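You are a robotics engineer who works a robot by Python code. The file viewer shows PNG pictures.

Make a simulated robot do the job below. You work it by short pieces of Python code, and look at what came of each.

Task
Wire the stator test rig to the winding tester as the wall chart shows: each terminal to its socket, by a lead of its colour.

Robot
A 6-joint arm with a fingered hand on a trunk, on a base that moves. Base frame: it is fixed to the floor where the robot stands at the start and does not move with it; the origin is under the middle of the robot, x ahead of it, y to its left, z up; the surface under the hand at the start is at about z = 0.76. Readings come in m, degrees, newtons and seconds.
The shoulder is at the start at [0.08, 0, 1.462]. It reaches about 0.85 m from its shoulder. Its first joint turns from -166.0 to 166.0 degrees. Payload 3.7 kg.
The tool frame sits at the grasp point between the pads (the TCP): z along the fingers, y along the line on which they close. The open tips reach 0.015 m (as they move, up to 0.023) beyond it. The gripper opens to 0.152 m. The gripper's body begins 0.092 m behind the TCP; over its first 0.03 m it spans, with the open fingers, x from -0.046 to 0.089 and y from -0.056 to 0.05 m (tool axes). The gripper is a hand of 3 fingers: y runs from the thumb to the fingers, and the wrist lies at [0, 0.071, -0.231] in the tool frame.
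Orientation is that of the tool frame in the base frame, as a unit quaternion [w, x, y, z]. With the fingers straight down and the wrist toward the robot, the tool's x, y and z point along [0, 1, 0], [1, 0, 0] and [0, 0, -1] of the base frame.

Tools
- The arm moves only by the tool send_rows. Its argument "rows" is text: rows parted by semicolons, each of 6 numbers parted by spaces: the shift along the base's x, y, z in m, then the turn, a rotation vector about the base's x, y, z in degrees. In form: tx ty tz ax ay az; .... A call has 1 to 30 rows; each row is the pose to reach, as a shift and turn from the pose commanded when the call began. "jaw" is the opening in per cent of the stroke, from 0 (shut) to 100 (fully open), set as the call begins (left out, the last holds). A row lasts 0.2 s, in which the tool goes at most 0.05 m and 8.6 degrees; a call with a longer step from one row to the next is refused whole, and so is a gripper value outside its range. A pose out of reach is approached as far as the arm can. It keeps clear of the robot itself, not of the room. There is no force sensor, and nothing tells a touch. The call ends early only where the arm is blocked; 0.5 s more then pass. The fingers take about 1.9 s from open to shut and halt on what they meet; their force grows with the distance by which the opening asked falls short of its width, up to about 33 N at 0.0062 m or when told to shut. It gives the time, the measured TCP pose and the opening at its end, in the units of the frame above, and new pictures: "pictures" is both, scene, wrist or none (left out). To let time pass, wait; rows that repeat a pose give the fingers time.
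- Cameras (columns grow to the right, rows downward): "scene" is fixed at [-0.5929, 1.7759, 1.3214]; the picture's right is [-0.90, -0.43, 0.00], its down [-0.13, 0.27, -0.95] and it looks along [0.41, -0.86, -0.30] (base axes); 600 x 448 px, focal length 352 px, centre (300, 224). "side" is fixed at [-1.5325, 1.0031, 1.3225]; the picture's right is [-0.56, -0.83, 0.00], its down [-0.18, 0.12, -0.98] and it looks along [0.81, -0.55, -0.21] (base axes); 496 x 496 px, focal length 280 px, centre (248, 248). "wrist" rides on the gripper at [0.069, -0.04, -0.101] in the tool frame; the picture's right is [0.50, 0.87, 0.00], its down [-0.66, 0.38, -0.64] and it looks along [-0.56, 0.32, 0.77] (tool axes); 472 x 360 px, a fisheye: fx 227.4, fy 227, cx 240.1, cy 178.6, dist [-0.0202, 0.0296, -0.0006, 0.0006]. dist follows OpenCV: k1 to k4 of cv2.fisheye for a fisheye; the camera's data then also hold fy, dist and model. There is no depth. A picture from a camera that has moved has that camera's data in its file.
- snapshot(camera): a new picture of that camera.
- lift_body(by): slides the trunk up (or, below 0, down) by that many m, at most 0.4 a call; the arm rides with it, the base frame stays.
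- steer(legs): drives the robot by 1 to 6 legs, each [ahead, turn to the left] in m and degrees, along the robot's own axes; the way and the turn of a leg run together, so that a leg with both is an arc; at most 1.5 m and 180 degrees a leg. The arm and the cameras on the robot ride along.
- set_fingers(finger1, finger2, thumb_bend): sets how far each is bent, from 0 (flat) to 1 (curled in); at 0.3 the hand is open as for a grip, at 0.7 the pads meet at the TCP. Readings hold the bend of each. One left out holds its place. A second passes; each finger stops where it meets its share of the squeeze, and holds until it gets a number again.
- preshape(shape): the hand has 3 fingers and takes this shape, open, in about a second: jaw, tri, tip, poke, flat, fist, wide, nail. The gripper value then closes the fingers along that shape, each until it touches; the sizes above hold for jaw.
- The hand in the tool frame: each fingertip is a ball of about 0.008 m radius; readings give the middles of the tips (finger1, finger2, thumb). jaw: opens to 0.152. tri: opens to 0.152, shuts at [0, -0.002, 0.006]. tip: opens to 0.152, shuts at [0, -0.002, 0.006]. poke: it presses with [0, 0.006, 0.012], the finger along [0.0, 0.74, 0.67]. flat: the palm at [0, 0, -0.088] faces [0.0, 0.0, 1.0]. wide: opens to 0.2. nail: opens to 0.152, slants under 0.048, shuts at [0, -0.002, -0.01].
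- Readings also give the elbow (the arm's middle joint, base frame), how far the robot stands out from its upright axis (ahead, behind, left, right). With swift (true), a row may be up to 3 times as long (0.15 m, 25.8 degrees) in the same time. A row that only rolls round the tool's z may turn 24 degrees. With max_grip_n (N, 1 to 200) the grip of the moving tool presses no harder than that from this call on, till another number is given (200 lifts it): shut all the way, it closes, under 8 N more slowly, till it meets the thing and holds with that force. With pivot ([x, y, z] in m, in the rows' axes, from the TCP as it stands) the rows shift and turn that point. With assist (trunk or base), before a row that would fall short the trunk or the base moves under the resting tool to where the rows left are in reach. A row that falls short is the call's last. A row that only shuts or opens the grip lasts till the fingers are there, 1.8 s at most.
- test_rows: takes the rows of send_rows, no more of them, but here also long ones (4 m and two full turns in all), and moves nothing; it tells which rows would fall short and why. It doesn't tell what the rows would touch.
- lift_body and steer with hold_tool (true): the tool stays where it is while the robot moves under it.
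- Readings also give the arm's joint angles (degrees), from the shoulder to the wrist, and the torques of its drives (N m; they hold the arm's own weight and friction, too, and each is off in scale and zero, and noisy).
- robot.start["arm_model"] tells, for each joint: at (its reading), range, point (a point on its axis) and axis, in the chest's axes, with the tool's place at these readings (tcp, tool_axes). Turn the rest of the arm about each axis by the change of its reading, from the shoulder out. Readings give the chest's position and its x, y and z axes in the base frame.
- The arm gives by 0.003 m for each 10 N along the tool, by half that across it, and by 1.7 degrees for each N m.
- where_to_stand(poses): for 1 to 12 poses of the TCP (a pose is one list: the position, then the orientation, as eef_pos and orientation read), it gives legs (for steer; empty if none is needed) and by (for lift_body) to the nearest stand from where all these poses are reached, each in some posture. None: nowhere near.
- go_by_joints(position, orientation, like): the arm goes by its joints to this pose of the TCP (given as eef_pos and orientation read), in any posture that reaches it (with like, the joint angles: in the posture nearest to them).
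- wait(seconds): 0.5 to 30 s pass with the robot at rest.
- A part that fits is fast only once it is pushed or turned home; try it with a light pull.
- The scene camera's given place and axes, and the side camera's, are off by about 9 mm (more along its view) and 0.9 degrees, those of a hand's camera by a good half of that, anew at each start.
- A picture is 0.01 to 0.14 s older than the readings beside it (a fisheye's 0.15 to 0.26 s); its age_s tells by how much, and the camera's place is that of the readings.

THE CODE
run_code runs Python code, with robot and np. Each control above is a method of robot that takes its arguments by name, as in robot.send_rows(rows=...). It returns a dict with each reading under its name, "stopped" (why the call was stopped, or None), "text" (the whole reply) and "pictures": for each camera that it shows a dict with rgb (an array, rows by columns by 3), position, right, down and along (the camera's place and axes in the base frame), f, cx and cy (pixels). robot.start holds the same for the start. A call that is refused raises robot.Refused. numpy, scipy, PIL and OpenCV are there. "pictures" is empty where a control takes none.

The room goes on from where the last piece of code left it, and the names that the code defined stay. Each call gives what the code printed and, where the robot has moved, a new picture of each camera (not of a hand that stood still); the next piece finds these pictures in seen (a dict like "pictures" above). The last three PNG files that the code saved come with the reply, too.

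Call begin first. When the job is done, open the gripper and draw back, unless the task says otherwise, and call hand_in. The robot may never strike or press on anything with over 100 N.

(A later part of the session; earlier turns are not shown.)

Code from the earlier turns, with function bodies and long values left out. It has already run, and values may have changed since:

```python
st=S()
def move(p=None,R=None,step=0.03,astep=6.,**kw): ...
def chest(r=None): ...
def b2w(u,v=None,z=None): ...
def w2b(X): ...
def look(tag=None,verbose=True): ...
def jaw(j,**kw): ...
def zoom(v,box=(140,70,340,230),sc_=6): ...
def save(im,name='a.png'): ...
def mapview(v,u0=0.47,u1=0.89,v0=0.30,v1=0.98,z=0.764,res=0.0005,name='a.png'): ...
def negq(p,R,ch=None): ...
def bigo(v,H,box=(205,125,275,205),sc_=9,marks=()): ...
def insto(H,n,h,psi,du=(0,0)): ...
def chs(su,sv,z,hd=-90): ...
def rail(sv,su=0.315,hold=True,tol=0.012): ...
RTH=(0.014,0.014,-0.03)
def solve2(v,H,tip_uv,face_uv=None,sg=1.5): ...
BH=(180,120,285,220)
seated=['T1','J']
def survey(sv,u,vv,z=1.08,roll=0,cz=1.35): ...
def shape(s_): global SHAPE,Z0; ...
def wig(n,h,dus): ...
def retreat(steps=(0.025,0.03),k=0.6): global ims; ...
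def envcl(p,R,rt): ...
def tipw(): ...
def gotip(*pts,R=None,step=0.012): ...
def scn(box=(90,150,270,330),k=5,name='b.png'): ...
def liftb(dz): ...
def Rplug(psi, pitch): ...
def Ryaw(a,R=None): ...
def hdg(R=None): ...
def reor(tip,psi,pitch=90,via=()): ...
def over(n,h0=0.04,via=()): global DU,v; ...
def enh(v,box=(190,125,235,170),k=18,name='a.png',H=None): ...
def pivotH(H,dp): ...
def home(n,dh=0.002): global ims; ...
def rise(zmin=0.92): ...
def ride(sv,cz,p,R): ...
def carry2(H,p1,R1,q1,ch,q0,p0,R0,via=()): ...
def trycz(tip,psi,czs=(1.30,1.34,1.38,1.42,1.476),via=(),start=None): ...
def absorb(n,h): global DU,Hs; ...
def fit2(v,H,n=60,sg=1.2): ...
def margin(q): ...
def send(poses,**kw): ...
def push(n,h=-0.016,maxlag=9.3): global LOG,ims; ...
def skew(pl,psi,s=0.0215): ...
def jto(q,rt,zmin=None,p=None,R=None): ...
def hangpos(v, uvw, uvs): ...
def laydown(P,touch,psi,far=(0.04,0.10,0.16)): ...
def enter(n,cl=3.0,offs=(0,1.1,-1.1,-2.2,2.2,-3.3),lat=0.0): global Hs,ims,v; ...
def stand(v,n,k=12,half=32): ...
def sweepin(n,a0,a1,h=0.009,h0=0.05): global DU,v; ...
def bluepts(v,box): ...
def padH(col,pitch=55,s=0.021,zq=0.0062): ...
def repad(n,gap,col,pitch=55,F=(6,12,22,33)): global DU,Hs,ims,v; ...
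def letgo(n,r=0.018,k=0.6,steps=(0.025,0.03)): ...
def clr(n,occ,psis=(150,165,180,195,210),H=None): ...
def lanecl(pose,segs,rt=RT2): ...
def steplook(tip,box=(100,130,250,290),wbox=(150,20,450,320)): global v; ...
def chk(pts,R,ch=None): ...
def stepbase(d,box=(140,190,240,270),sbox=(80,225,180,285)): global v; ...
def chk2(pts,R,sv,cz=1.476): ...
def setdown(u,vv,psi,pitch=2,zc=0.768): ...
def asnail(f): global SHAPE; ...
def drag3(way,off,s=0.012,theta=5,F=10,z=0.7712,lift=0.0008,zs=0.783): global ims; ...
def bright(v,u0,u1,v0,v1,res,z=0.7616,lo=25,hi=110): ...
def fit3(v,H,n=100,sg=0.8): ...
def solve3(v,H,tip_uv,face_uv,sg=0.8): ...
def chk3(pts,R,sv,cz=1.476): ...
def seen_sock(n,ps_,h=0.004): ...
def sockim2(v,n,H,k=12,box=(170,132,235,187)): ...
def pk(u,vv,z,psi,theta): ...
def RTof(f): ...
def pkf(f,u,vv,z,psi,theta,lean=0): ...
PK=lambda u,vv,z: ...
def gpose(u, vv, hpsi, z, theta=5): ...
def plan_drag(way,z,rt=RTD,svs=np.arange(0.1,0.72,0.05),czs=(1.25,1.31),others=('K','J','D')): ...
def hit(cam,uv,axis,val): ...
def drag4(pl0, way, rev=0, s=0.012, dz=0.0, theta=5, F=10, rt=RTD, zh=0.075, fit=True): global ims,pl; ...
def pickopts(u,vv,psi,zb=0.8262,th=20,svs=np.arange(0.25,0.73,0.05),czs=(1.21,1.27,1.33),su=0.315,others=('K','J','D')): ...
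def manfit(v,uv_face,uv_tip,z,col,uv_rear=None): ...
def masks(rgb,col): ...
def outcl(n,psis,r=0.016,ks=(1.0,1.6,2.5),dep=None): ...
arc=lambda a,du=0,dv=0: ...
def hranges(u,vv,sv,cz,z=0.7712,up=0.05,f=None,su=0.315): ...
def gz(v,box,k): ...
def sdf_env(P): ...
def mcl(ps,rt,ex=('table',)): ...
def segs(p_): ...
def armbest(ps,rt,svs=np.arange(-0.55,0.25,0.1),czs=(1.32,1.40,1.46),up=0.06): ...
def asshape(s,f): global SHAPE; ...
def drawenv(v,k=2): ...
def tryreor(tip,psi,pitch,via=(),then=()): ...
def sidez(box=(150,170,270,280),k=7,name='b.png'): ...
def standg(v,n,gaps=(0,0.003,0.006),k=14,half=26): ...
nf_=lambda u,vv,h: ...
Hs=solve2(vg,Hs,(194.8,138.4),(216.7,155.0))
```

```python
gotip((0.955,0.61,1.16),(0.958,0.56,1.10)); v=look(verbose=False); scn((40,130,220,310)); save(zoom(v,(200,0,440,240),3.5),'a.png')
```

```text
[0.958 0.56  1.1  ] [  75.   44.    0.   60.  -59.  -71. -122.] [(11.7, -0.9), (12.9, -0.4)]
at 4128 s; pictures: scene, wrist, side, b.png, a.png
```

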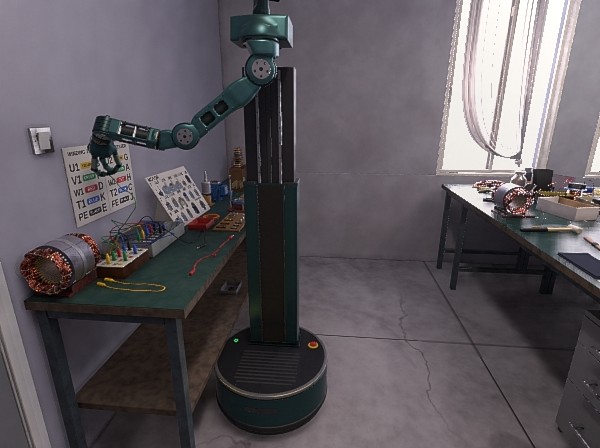

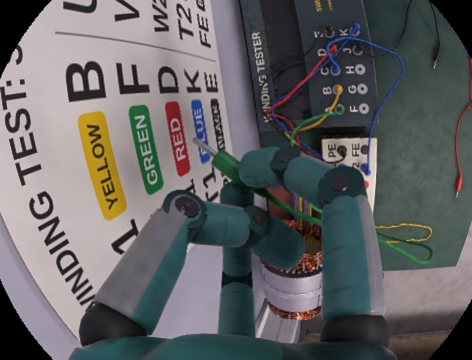

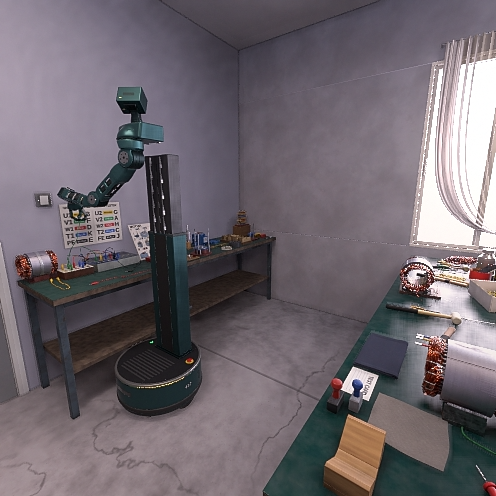

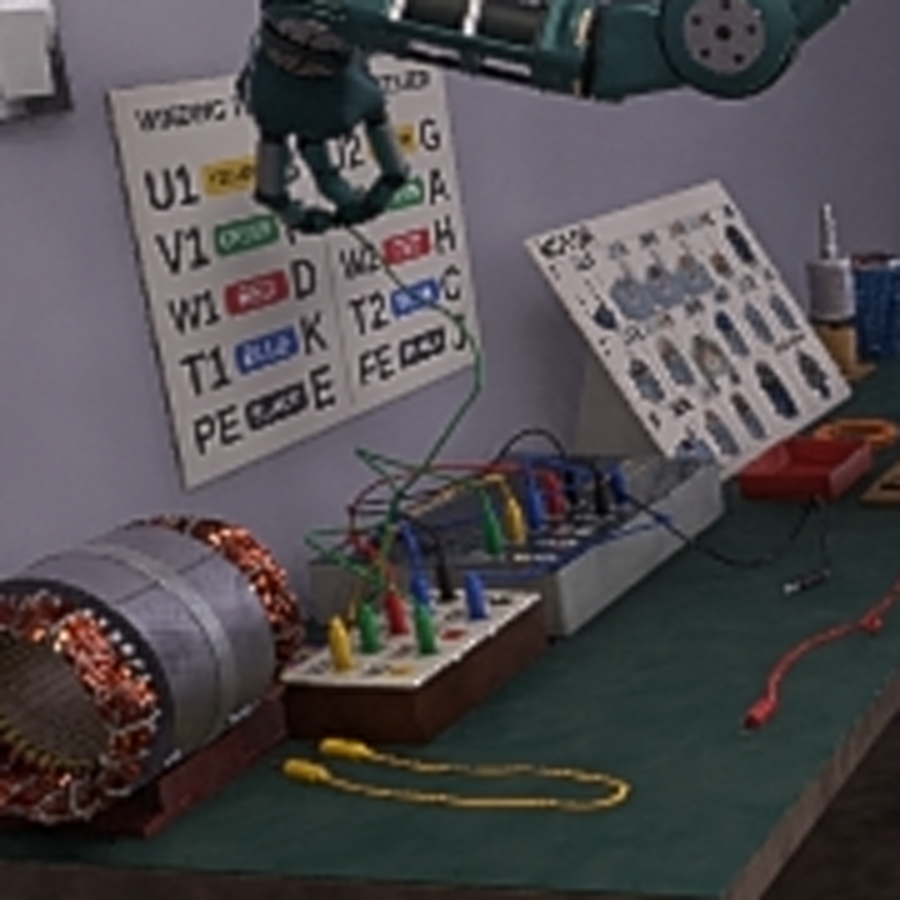

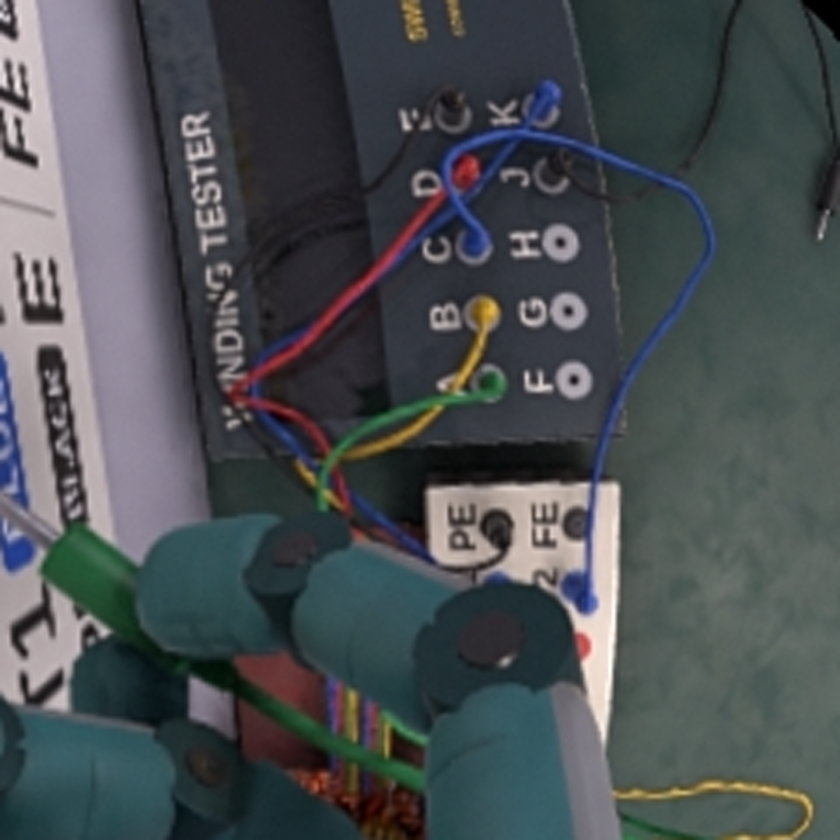

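```python
for tip,psi in (((0.93,0.55,1.04),185),((0.93,0.55,1.04),200),((0.92,0.55,1.02),185),((0.94,0.56,1.03),215)):
    print(tip,psi,tryreor(tip,psi,90,then=((tip[0],tip[1],0.96),)))
```

```text
(0.93, 0.55, 1.04) 185 {'margin': np.float64(25.0), 'jump': np.float64(4.0), 'q': array([ 99.,  26.,   0.,  69.,  11., -73., -20.]), 'cl': {'arm': (0.128, 'wall'), 'fing': (0.043, 'wall'), 'body': (0.055, 'wall')}}
(0.93, 0.55, 1.04) 200 {'margin': np.float64(23.2), 'jump': np.float64(3.5), 'q': array([104.,  31.,   0.,  59.,  18., -74., -42.]), 'cl': {'arm': (0.124, 'wall'), 'fing': (0.038, 'wall'), 'body': (0.054, 'wall')}}
(0.92, 0.55, 1.02) 185 {'margin': np.float64(27.1), 'jump': np.float64(4.0), 'q': array([ 99.,  24.,   0.,  72.,  11., -75., -20.]), 'cl': {'arm': (0.129, 'wall'), 'fing': (0.047, 'wall'), 'body': (0.056, 'wall')}}
(0.94, 0.56, 1.03) 215 {'margin': np.float64(23.9), 'jump': np.float64(6.9), 'q': array([106.,  45.,   0.,  33.,  23., -69., -63.]), 'cl': {'arm': (0.103, 'wall'), 'fing': (0.024, 'wall'), 'body': (0.05, 'wall')}}
at 4128 s; pictures: none, as the robot has not moved
```

```python
reor((0.935,0.55,1.04),200); v=look(verbose=False); scn((40,130,220,310))
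```

```text
[0.935 0.55  1.04 ] [104.  32.   0.  74.  17. -90. -37.] [(11.7, -0.9), (12.9, -0.4)]
at 4135 s; pictures: scene, wrist, side, b.png
```

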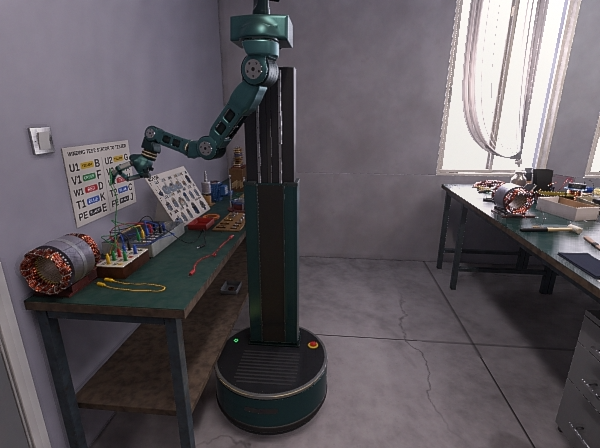

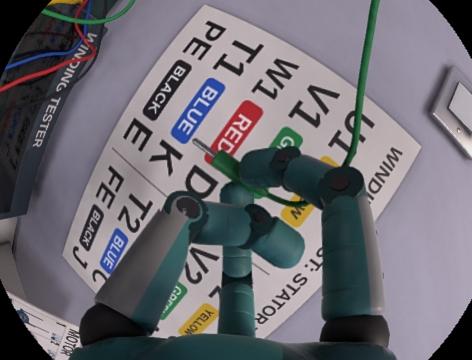

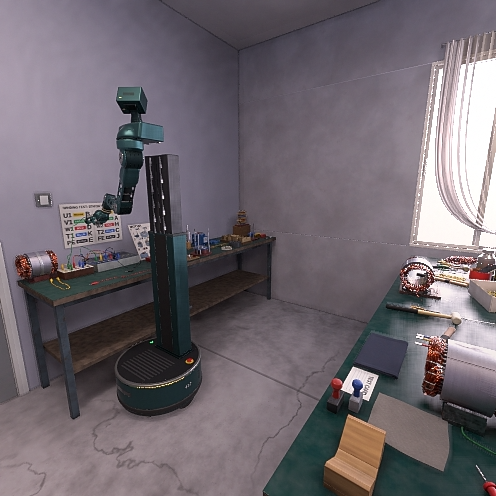

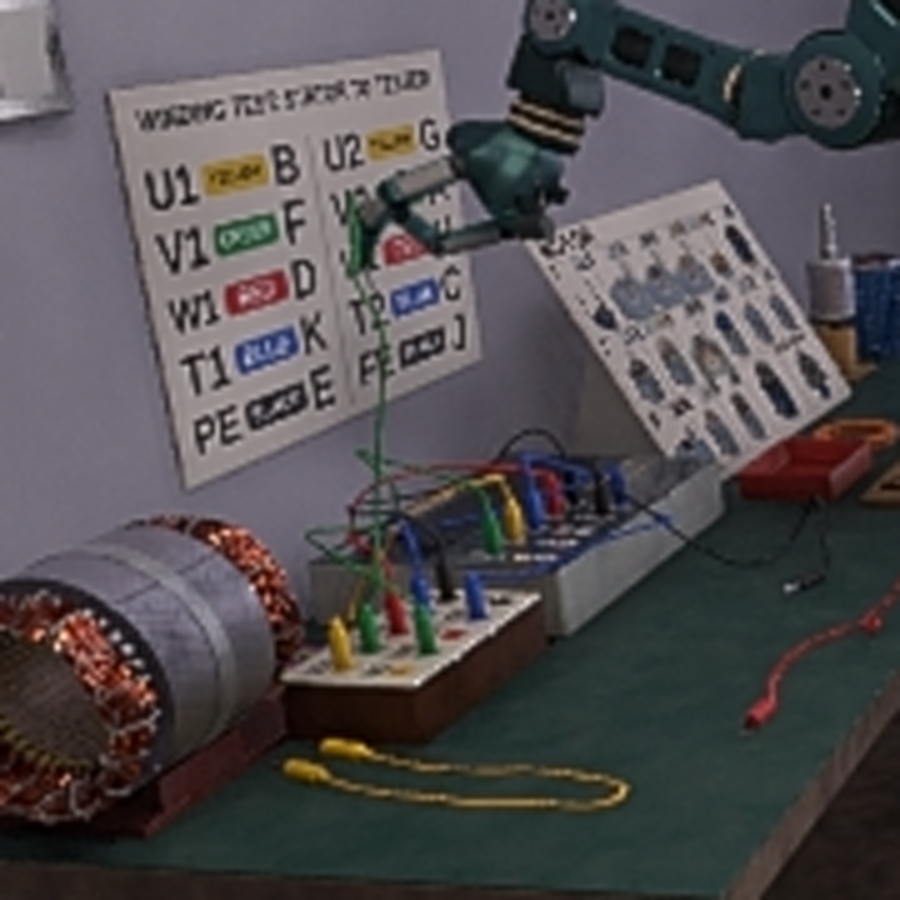

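```python
gotip((0.95,0.55,1.01)); liftb(-0.06); v=look(verbose=False); scn((40,130,220,310)); print(envcl(st.p,st.R,RTH))
```

```text
[0.95 0.55 1.01] [103.  35.   0.  63.  17. -82. -39.] [(11.7, -0.9), (12.9, -0.4)]
chest 1.413 [0.949 0.549 0.952] [(11.7, -0.9), (12.9, -0.4)]
{}
at 4138 s; pictures: scene, wrist, side, b.png
```

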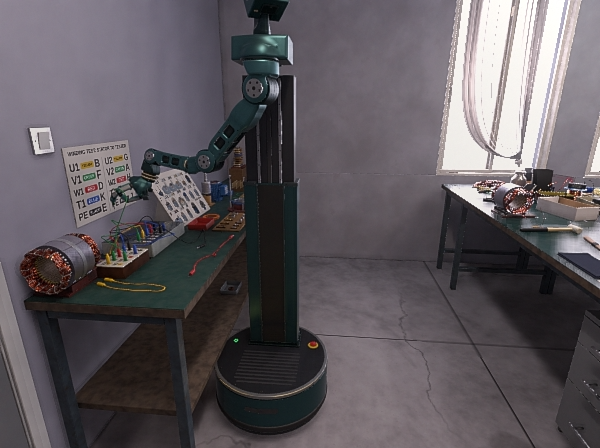

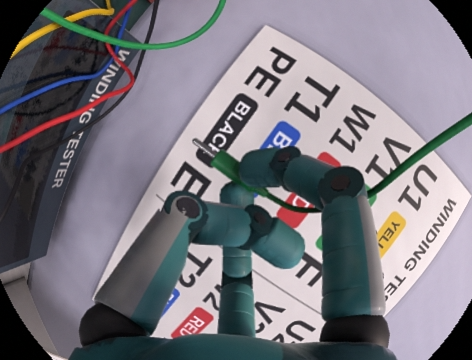

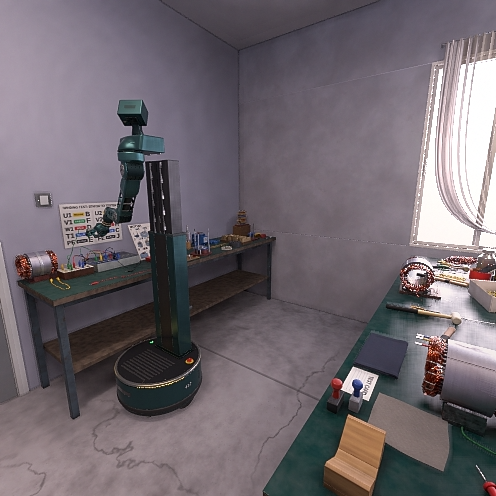

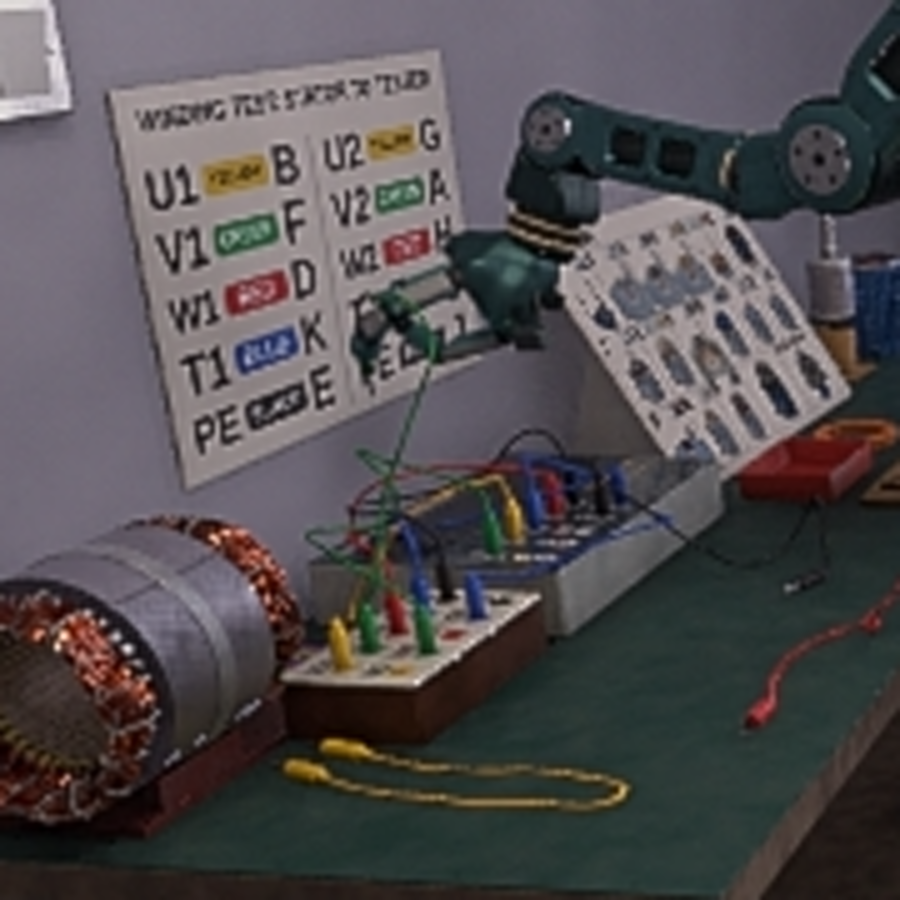

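```python
gotip((0.88,0.545,0.945)); reor((0.80,0.555,0.915),183); v=look(); scn((40,130,220,310)); save(bigo(v,Hs,BH,7),'a.png')
```

```text
[0.88  0.545 0.945] [106.  23.   0.  83.  17. -90. -39.] [(11.7, -0.9), (12.9, -0.4)]
[0.8   0.555 0.915] [100.   3.   0. 104.  10. -86. -17.] [(11.7, -0.9), (12.9, -0.4)]
loc n=7 med px 0.04 true-cmd mm [-0.3 -0.2 -0.4] deg [-0.21 -0.41  0.37] true-read [ 0.6 -1.   0.5]
at 4143 s; pictures: scene, wrist, side, b.png, a.png
```

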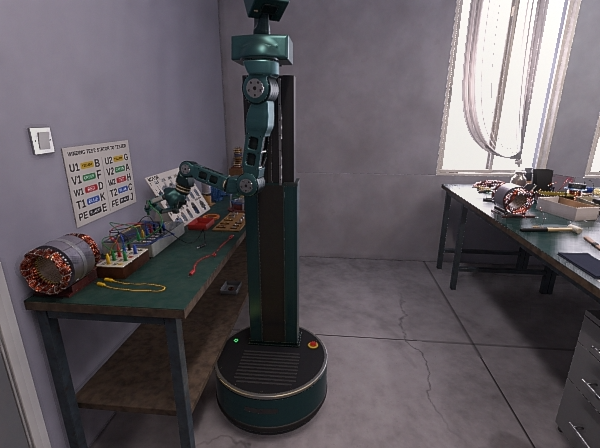

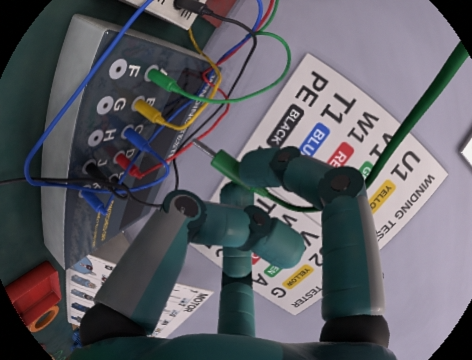

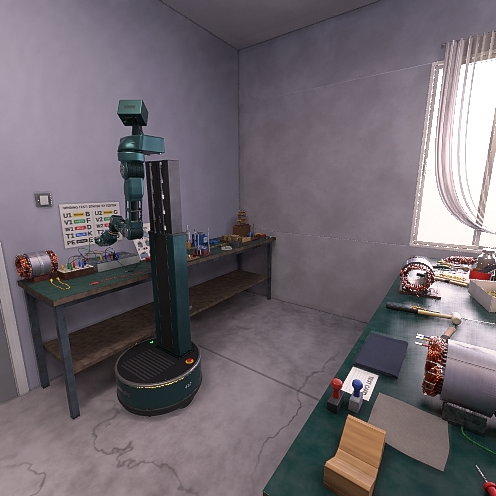

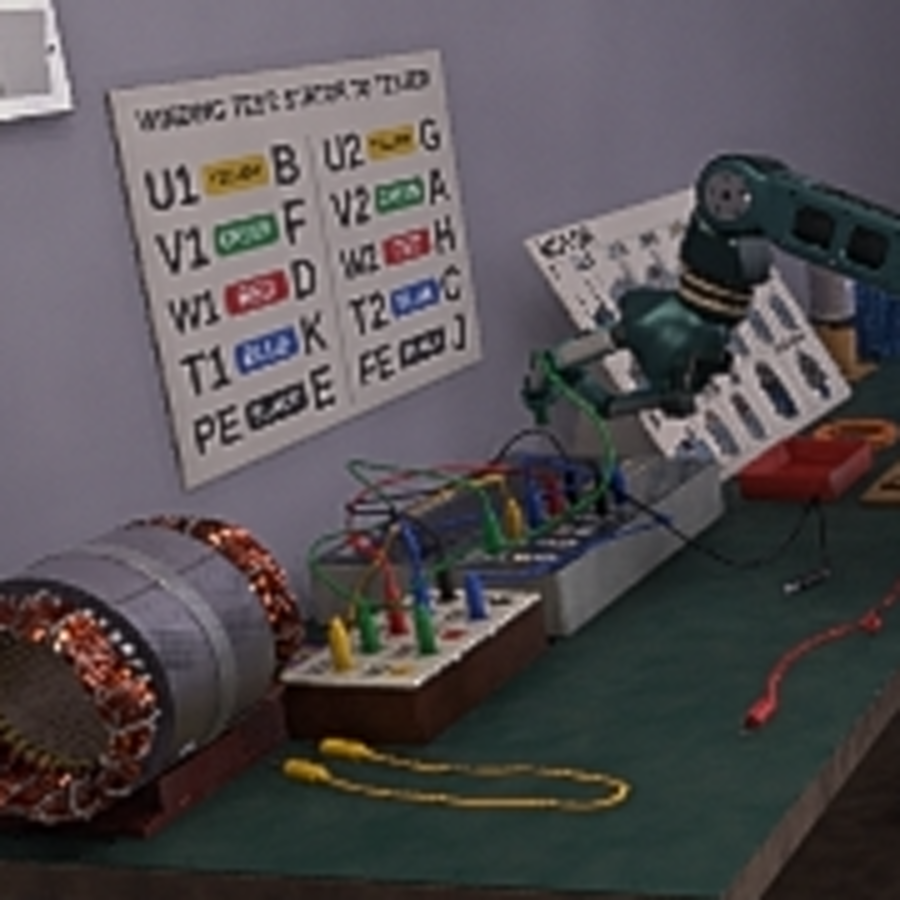

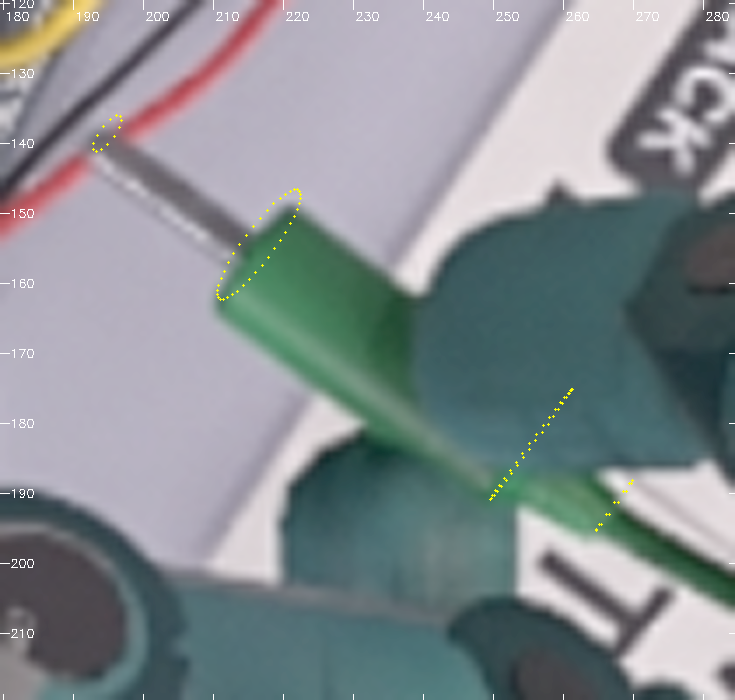

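```python
for psi,pit in ((180,30),(180,45),(200,30),(160,30),(200,10),(215,20)):
    print(psi,pit,tryreor((0.86,0.52,1.06),psi,pit,then=((0.87,0.54,0.96),)))
```

```text
180 30 no ik
180 45 no ik
200 30 no ik
160 30 no ik
200 10 no ik
215 20 no ik
at 4143 s; pictures: none, as the robot has not moved
```

```python
gotip((0.785,0.56,0.90)); v=look(verbose=False); H2=fit2(v,Hs,n=100); save(bigo(v,H2,BH,7),'a.png')
```

```text
[0.785 0.56  0.9  ] [100.   0.   0. 104.  10. -83. -17.] [(11.7, -0.9), (12.9, -0.4)]
held [-13.4  -0.   29.1  62.7  -3.9] 19 [(11.7, -0.9), (12.9, -0.4)]
at 4144 s; pictures: scene, wrist, side, a.png
```

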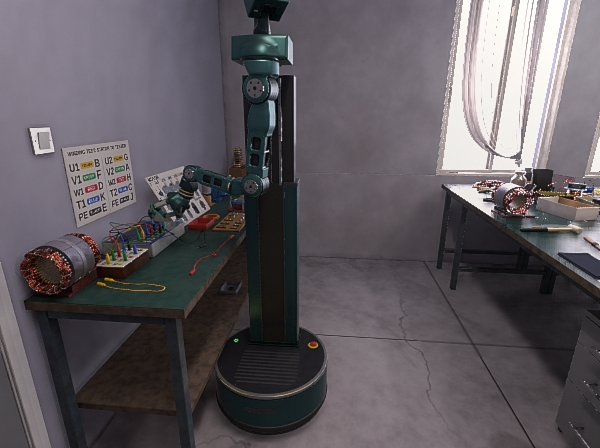

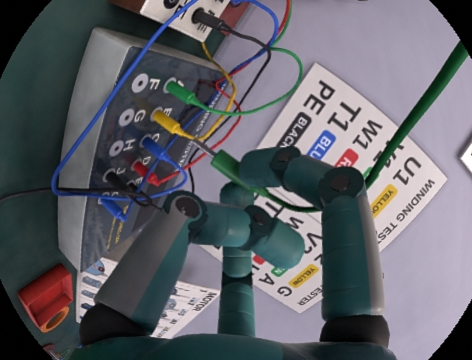

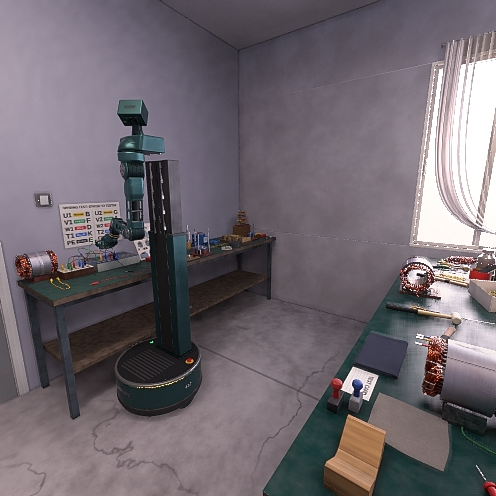

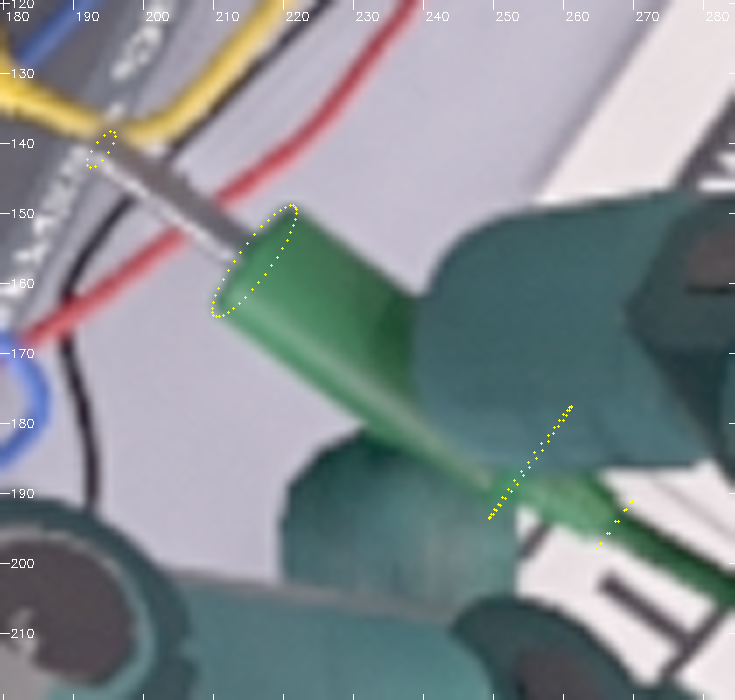

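```python
Hs=solve2(v,dict(Hs,g0=0.0),(193.9,140.6),(216.0,156.4)); save(bigo(v,Hs,BH,7),'b.png')
PSI=182; over('F',0.05)
```

```text
held [-15.2  -0.4  27.9  66.3  -2.3]
11 {'margin': np.float64(30.5), 'jump': np.float64(6.4), 'q': array([ 97.,   3.,   0.,  80.,  10., -58., -17.]), 'cl': {'arm': (0.195, 'tester'), 'fing': (0.017, 'tester'), 'body': (0.074, 'tester')}}
loc n=6 med px 0.08 true-cmd mm [ 0.2 -0.1 -1.7] deg [ 0.   -0.18  0.33] true-read [ 1.  -0.7  0.3]
[(11.7, -0.9), (12.9, -0.4), (-29.5, -41.1)]
loc n=6 med px 0.08 true-cmd mm [ 0.2 -0.4  0.7] deg [ 0.06 -0.2  -0.01] true-read [1.8 0.2 0.7]
at 4149 s; pictures: scene, wrist, side, b.png, a.png
```

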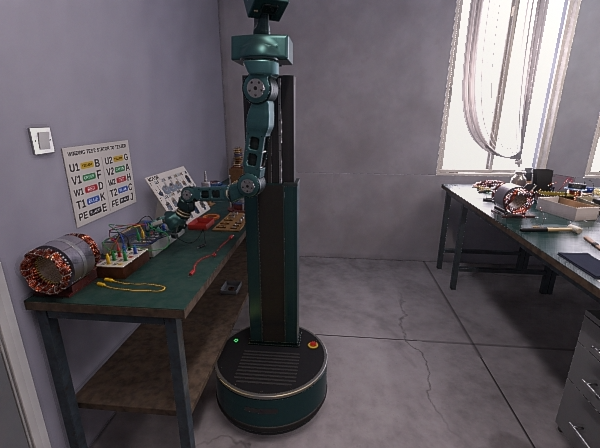

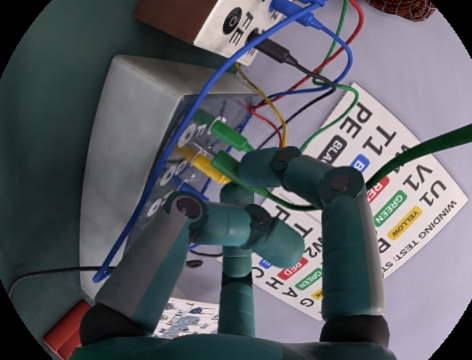

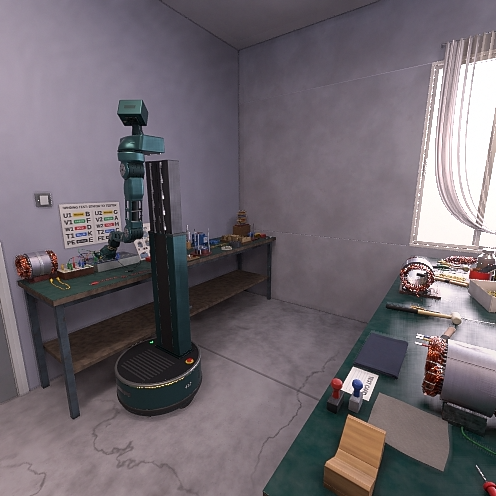

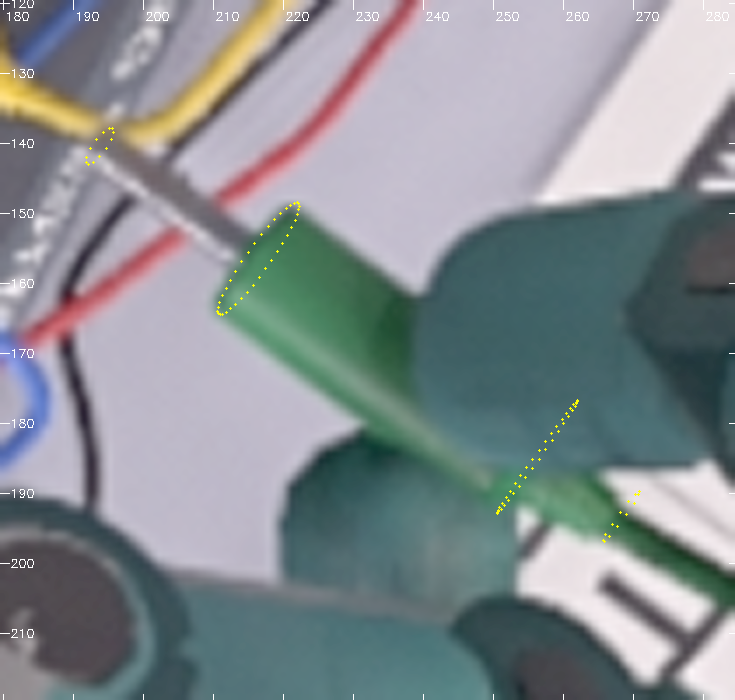

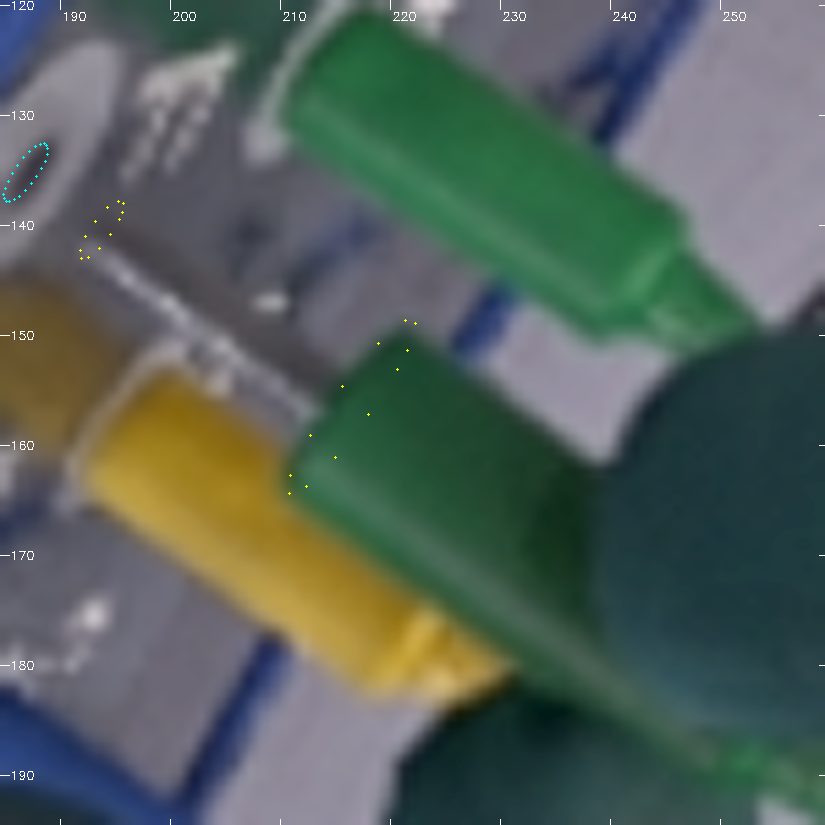

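```python
ok=enter('F',cl=3,offs=(1.1,0,2.2,-1.1,3.3,-2.2)); print(ok)
```

```text
off 1.1 [-0.   0.2  3.6] 3 3.76
off 0 [0.1 0.4 3.4] 3 3.06
off 2.2 [-0.5 -0.3  0.4] 2 7.18
DU [ 0.0019817  -0.00095543]
absorbed [-15.4  -0.5  27.3  68.9  -0.7]
-0.008 [-0.9 -0.1  1.9] 2 [4.29, -0.22, 3.89] [(10.4, -0.8), (12.8, -0.9), (-29.5, -41.1)]
-0.012 [-1.2  0.8  1.3] 1 [4.63, -0.63, 3.73] [(10.4, -0.8), (12.8, -0.9), (-29.5, -41.1)]
[-15.4  -0.5  27.3  68.9  -0.7] {'tester': 10}
True
at 4162 s; pictures: scene, wrist, side, a.png
```

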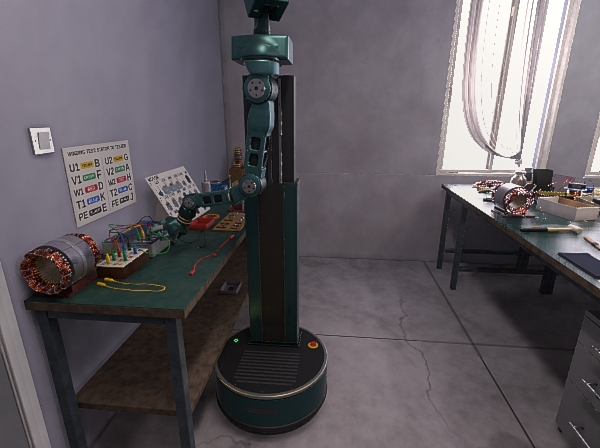

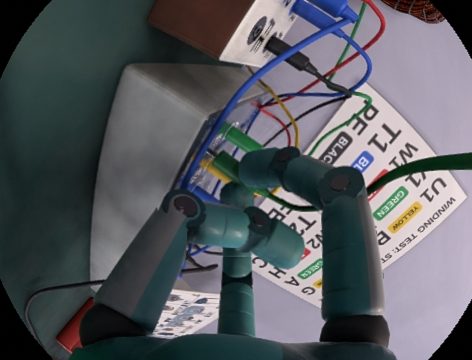

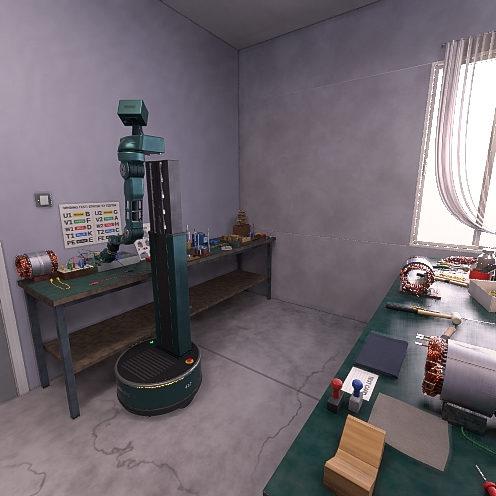

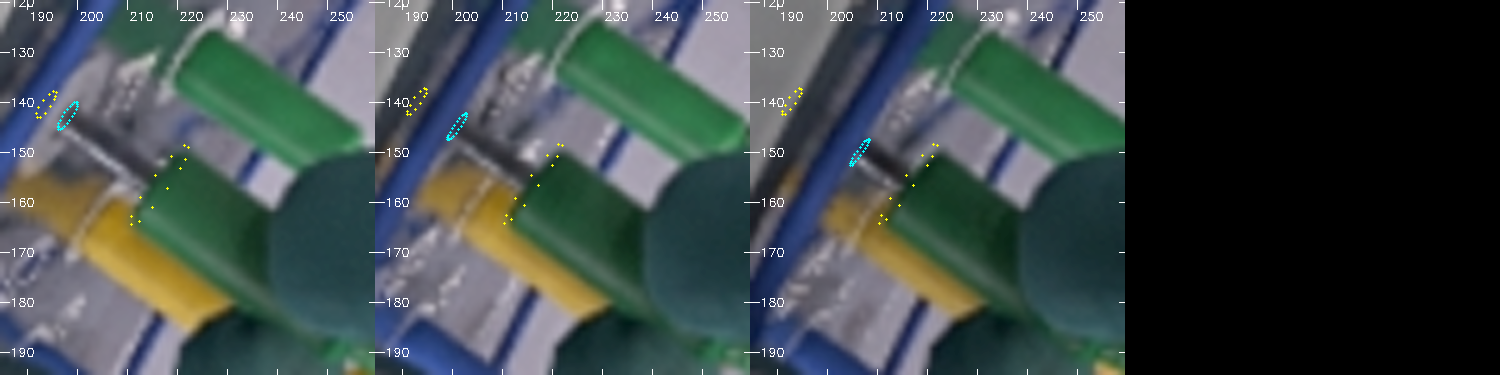

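```python
ok=push('F',h=-0.015); v=look(); save(standg(v,'F'),'b.png')
```

```text
-0.0150 lag [ 0.5 -0.1  2.3] depth -12.7 nf 1 tq 4.2 [(10.4, -0.8), (12.8, -0.9)]
-0.0170 lag [0.9 0.4 4.3] depth -12.7 nf 1 tq 3.5 [(10.4, -0.8), (12.8, -0.9)]
-0.0190 lag [1.5 0.6 5.3] depth -13.7 nf 1 tq 3.5 [(10.4, -0.8), (12.8, -0.9)]
-0.0210 lag [1.8 0.4 6.3] depth -14.7 nf 1 tq 2.5 [(10.4, -0.8), (12.8, -0.9)]
-0.0230 lag [0.  0.9 7.2] depth -15.8 nf 1 tq 1.6 [(10.4, -0.8), (12.8, -0.9)]
-0.0250 lag [0.  1.2 6. ] depth -19.0 nf 0 tq 2.2 [(10.4, -0.8), (12.8, -0.9)]
-0.0265 lag [0.7 1.2 7.1] depth -19.4 nf 0 tq 1.3 [(10.4, -0.8), (12.8, -0.9)]
click, bottomed
loc n=0  true-cmd mm [0.7 1.2 7.1] deg [ 0.11 -1.14  0.22] true-read [0. 0. 0.]
at 4171 s; pictures: scene, wrist, side, a.png, b.png
```

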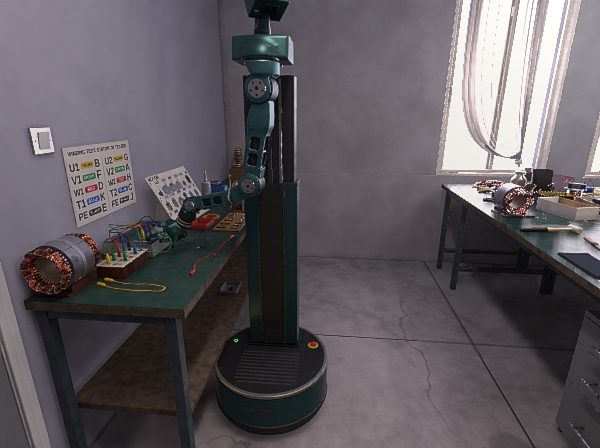

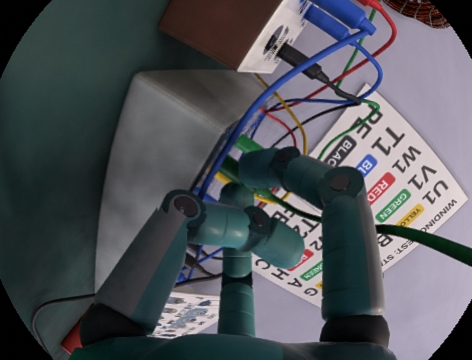

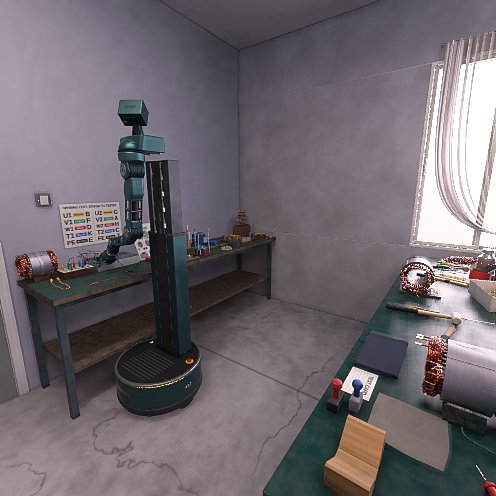

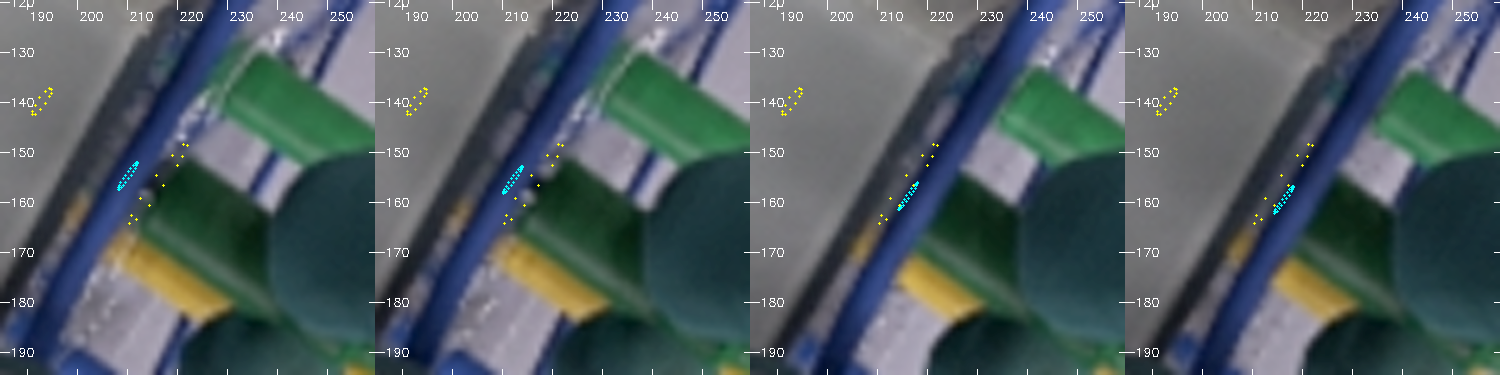

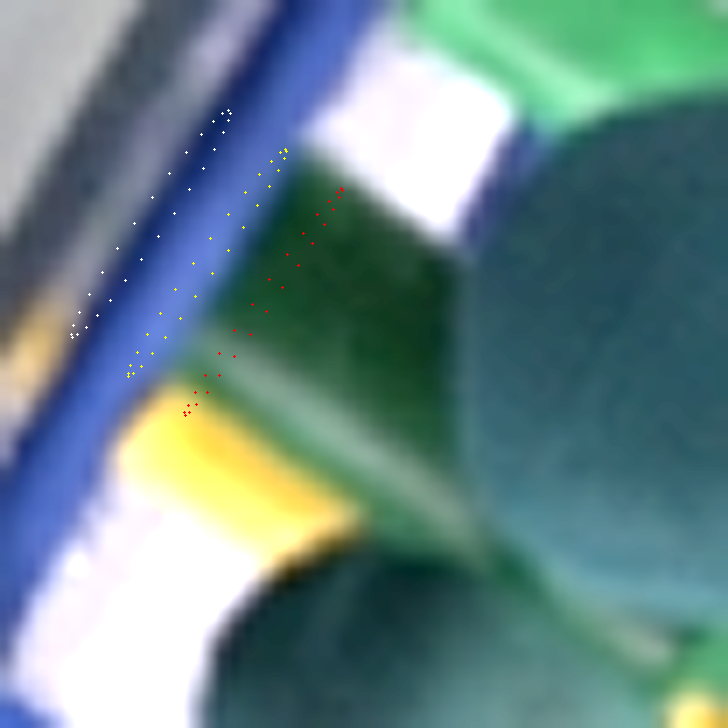

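```python
outcl('F',(PSI,),r=0.018,ks=(0.8,1.3))
letgo('F',r=0.018,k=1.1,steps=(0.02,0.02)); v=look(); save(standg(v,'F'),'a.png'); print(w2b(st.p))
```

```text
182 0.8 {}
182 1.3 {}
loc n=1  true-cmd mm [-0.   0.3 -1.5] deg [ 0.04 -0.36  0.2 ] true-read [0. 0. 0.]
[0.75002464 0.55973828 0.85595987]
at 4179 s; pictures: scene, wrist, side, b.png, a.png
```

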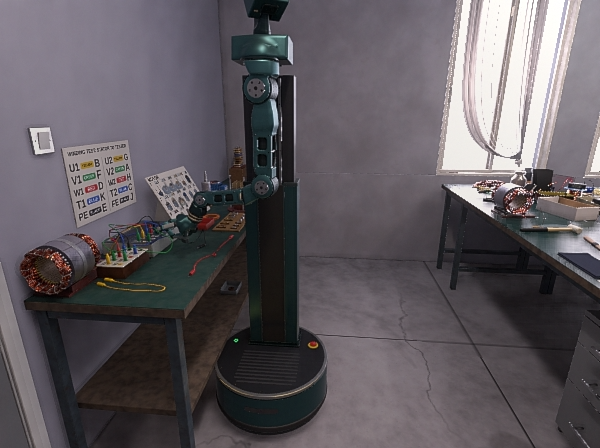

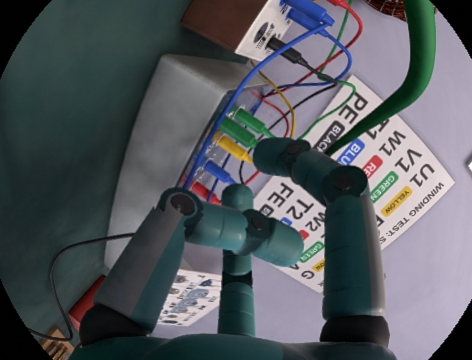

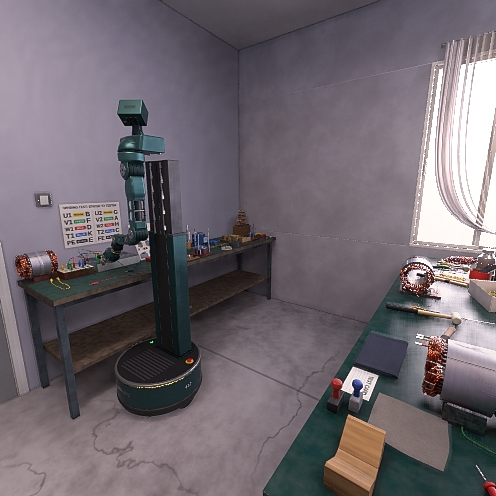

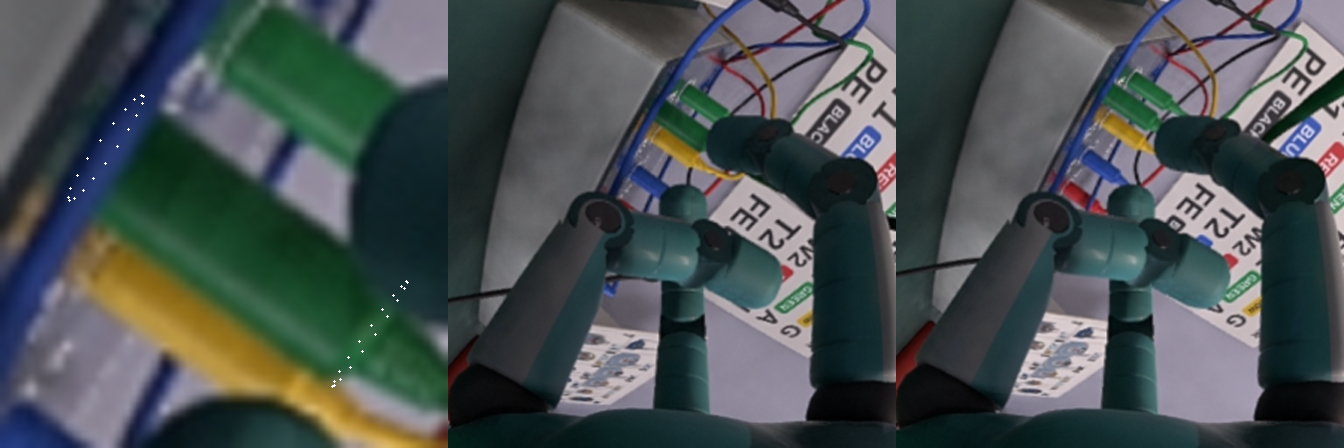

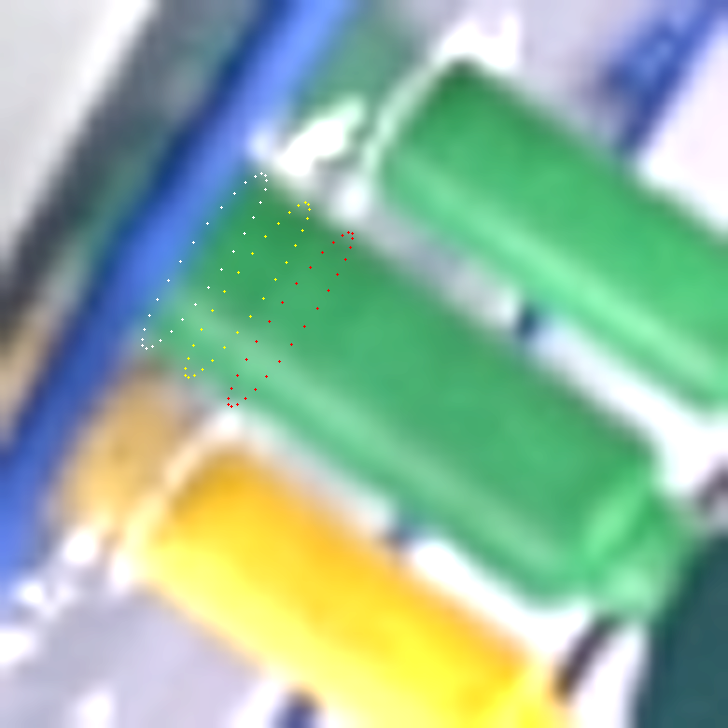

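```python
move(st.p+b2w([-0.06,-0.02,0.005]),step=0.008); v=look(); scn((60,170,220,310),6)
```

```text
loc n=1  true-cmd mm [-0.5 -0.4  0.5] deg [ 0.04 -0.36  0.2 ] true-read [0. 0. 0.]
at 4181 s; pictures: scene, wrist, side, b.png
```

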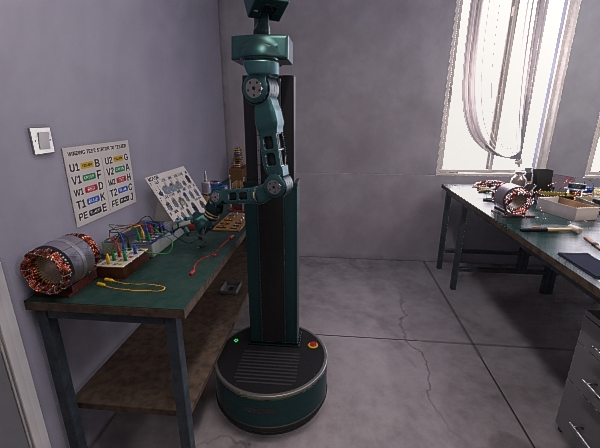

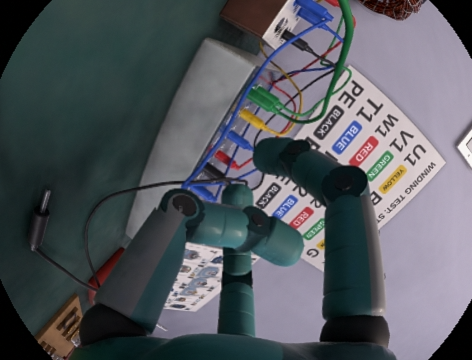

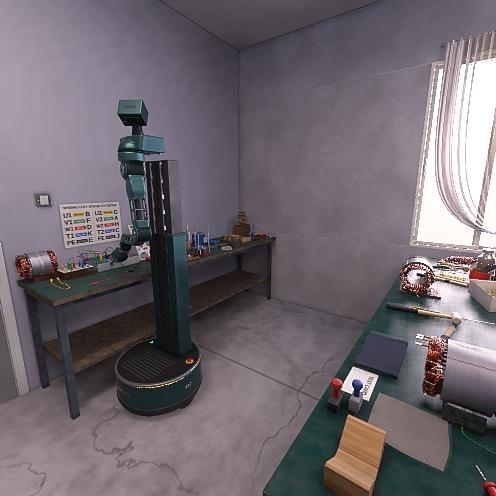

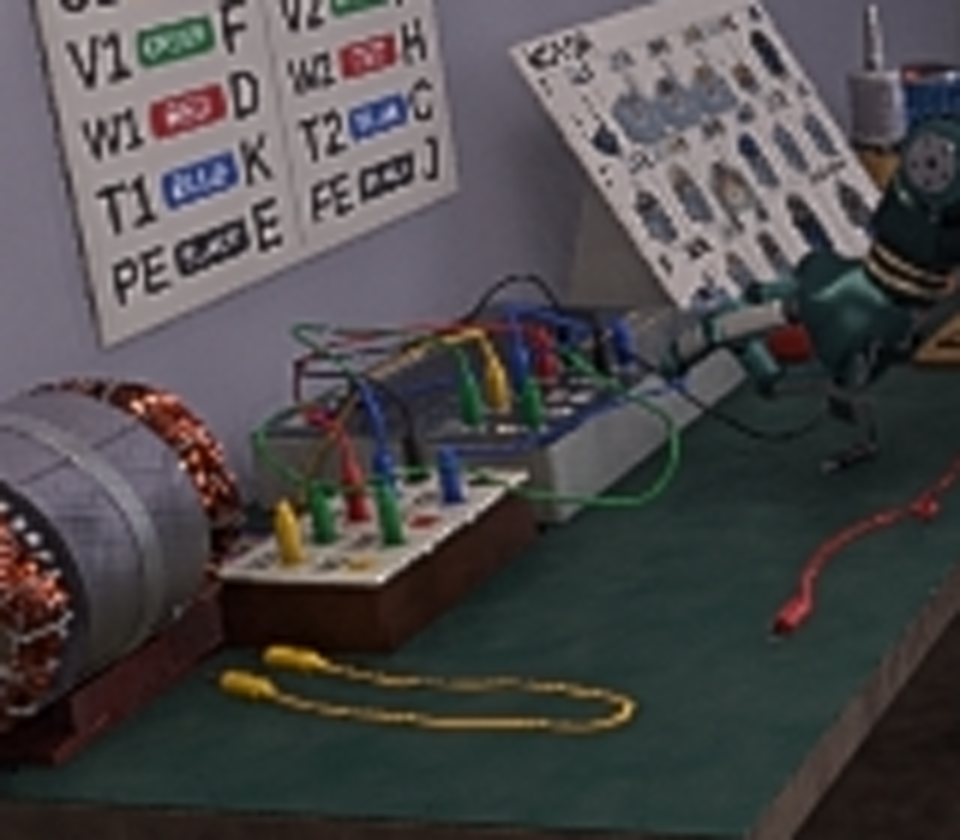

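```python
move(st.p+b2w([-0.02,-0.03,0.03]),step=0.01); rise(0.98); shape('jaw'); jaw(100); vo=survey(0.573,0.73,0.68,1.12,0,1.413)
mapview(vo,0.55,0.98,0.45,0.92,z=0.85,res=0.0005,name='a.png'); scn((60,170,220,310),6)
```

```text
loc n=13 med px 0.05 true-cmd mm [-0.1  1.6  0.5] deg [-0.16  0.03 -0.11] true-read [-0.9 -0.6  0.1]
at 4197 s; pictures: scene, wrist, side, a.png, b.png
```

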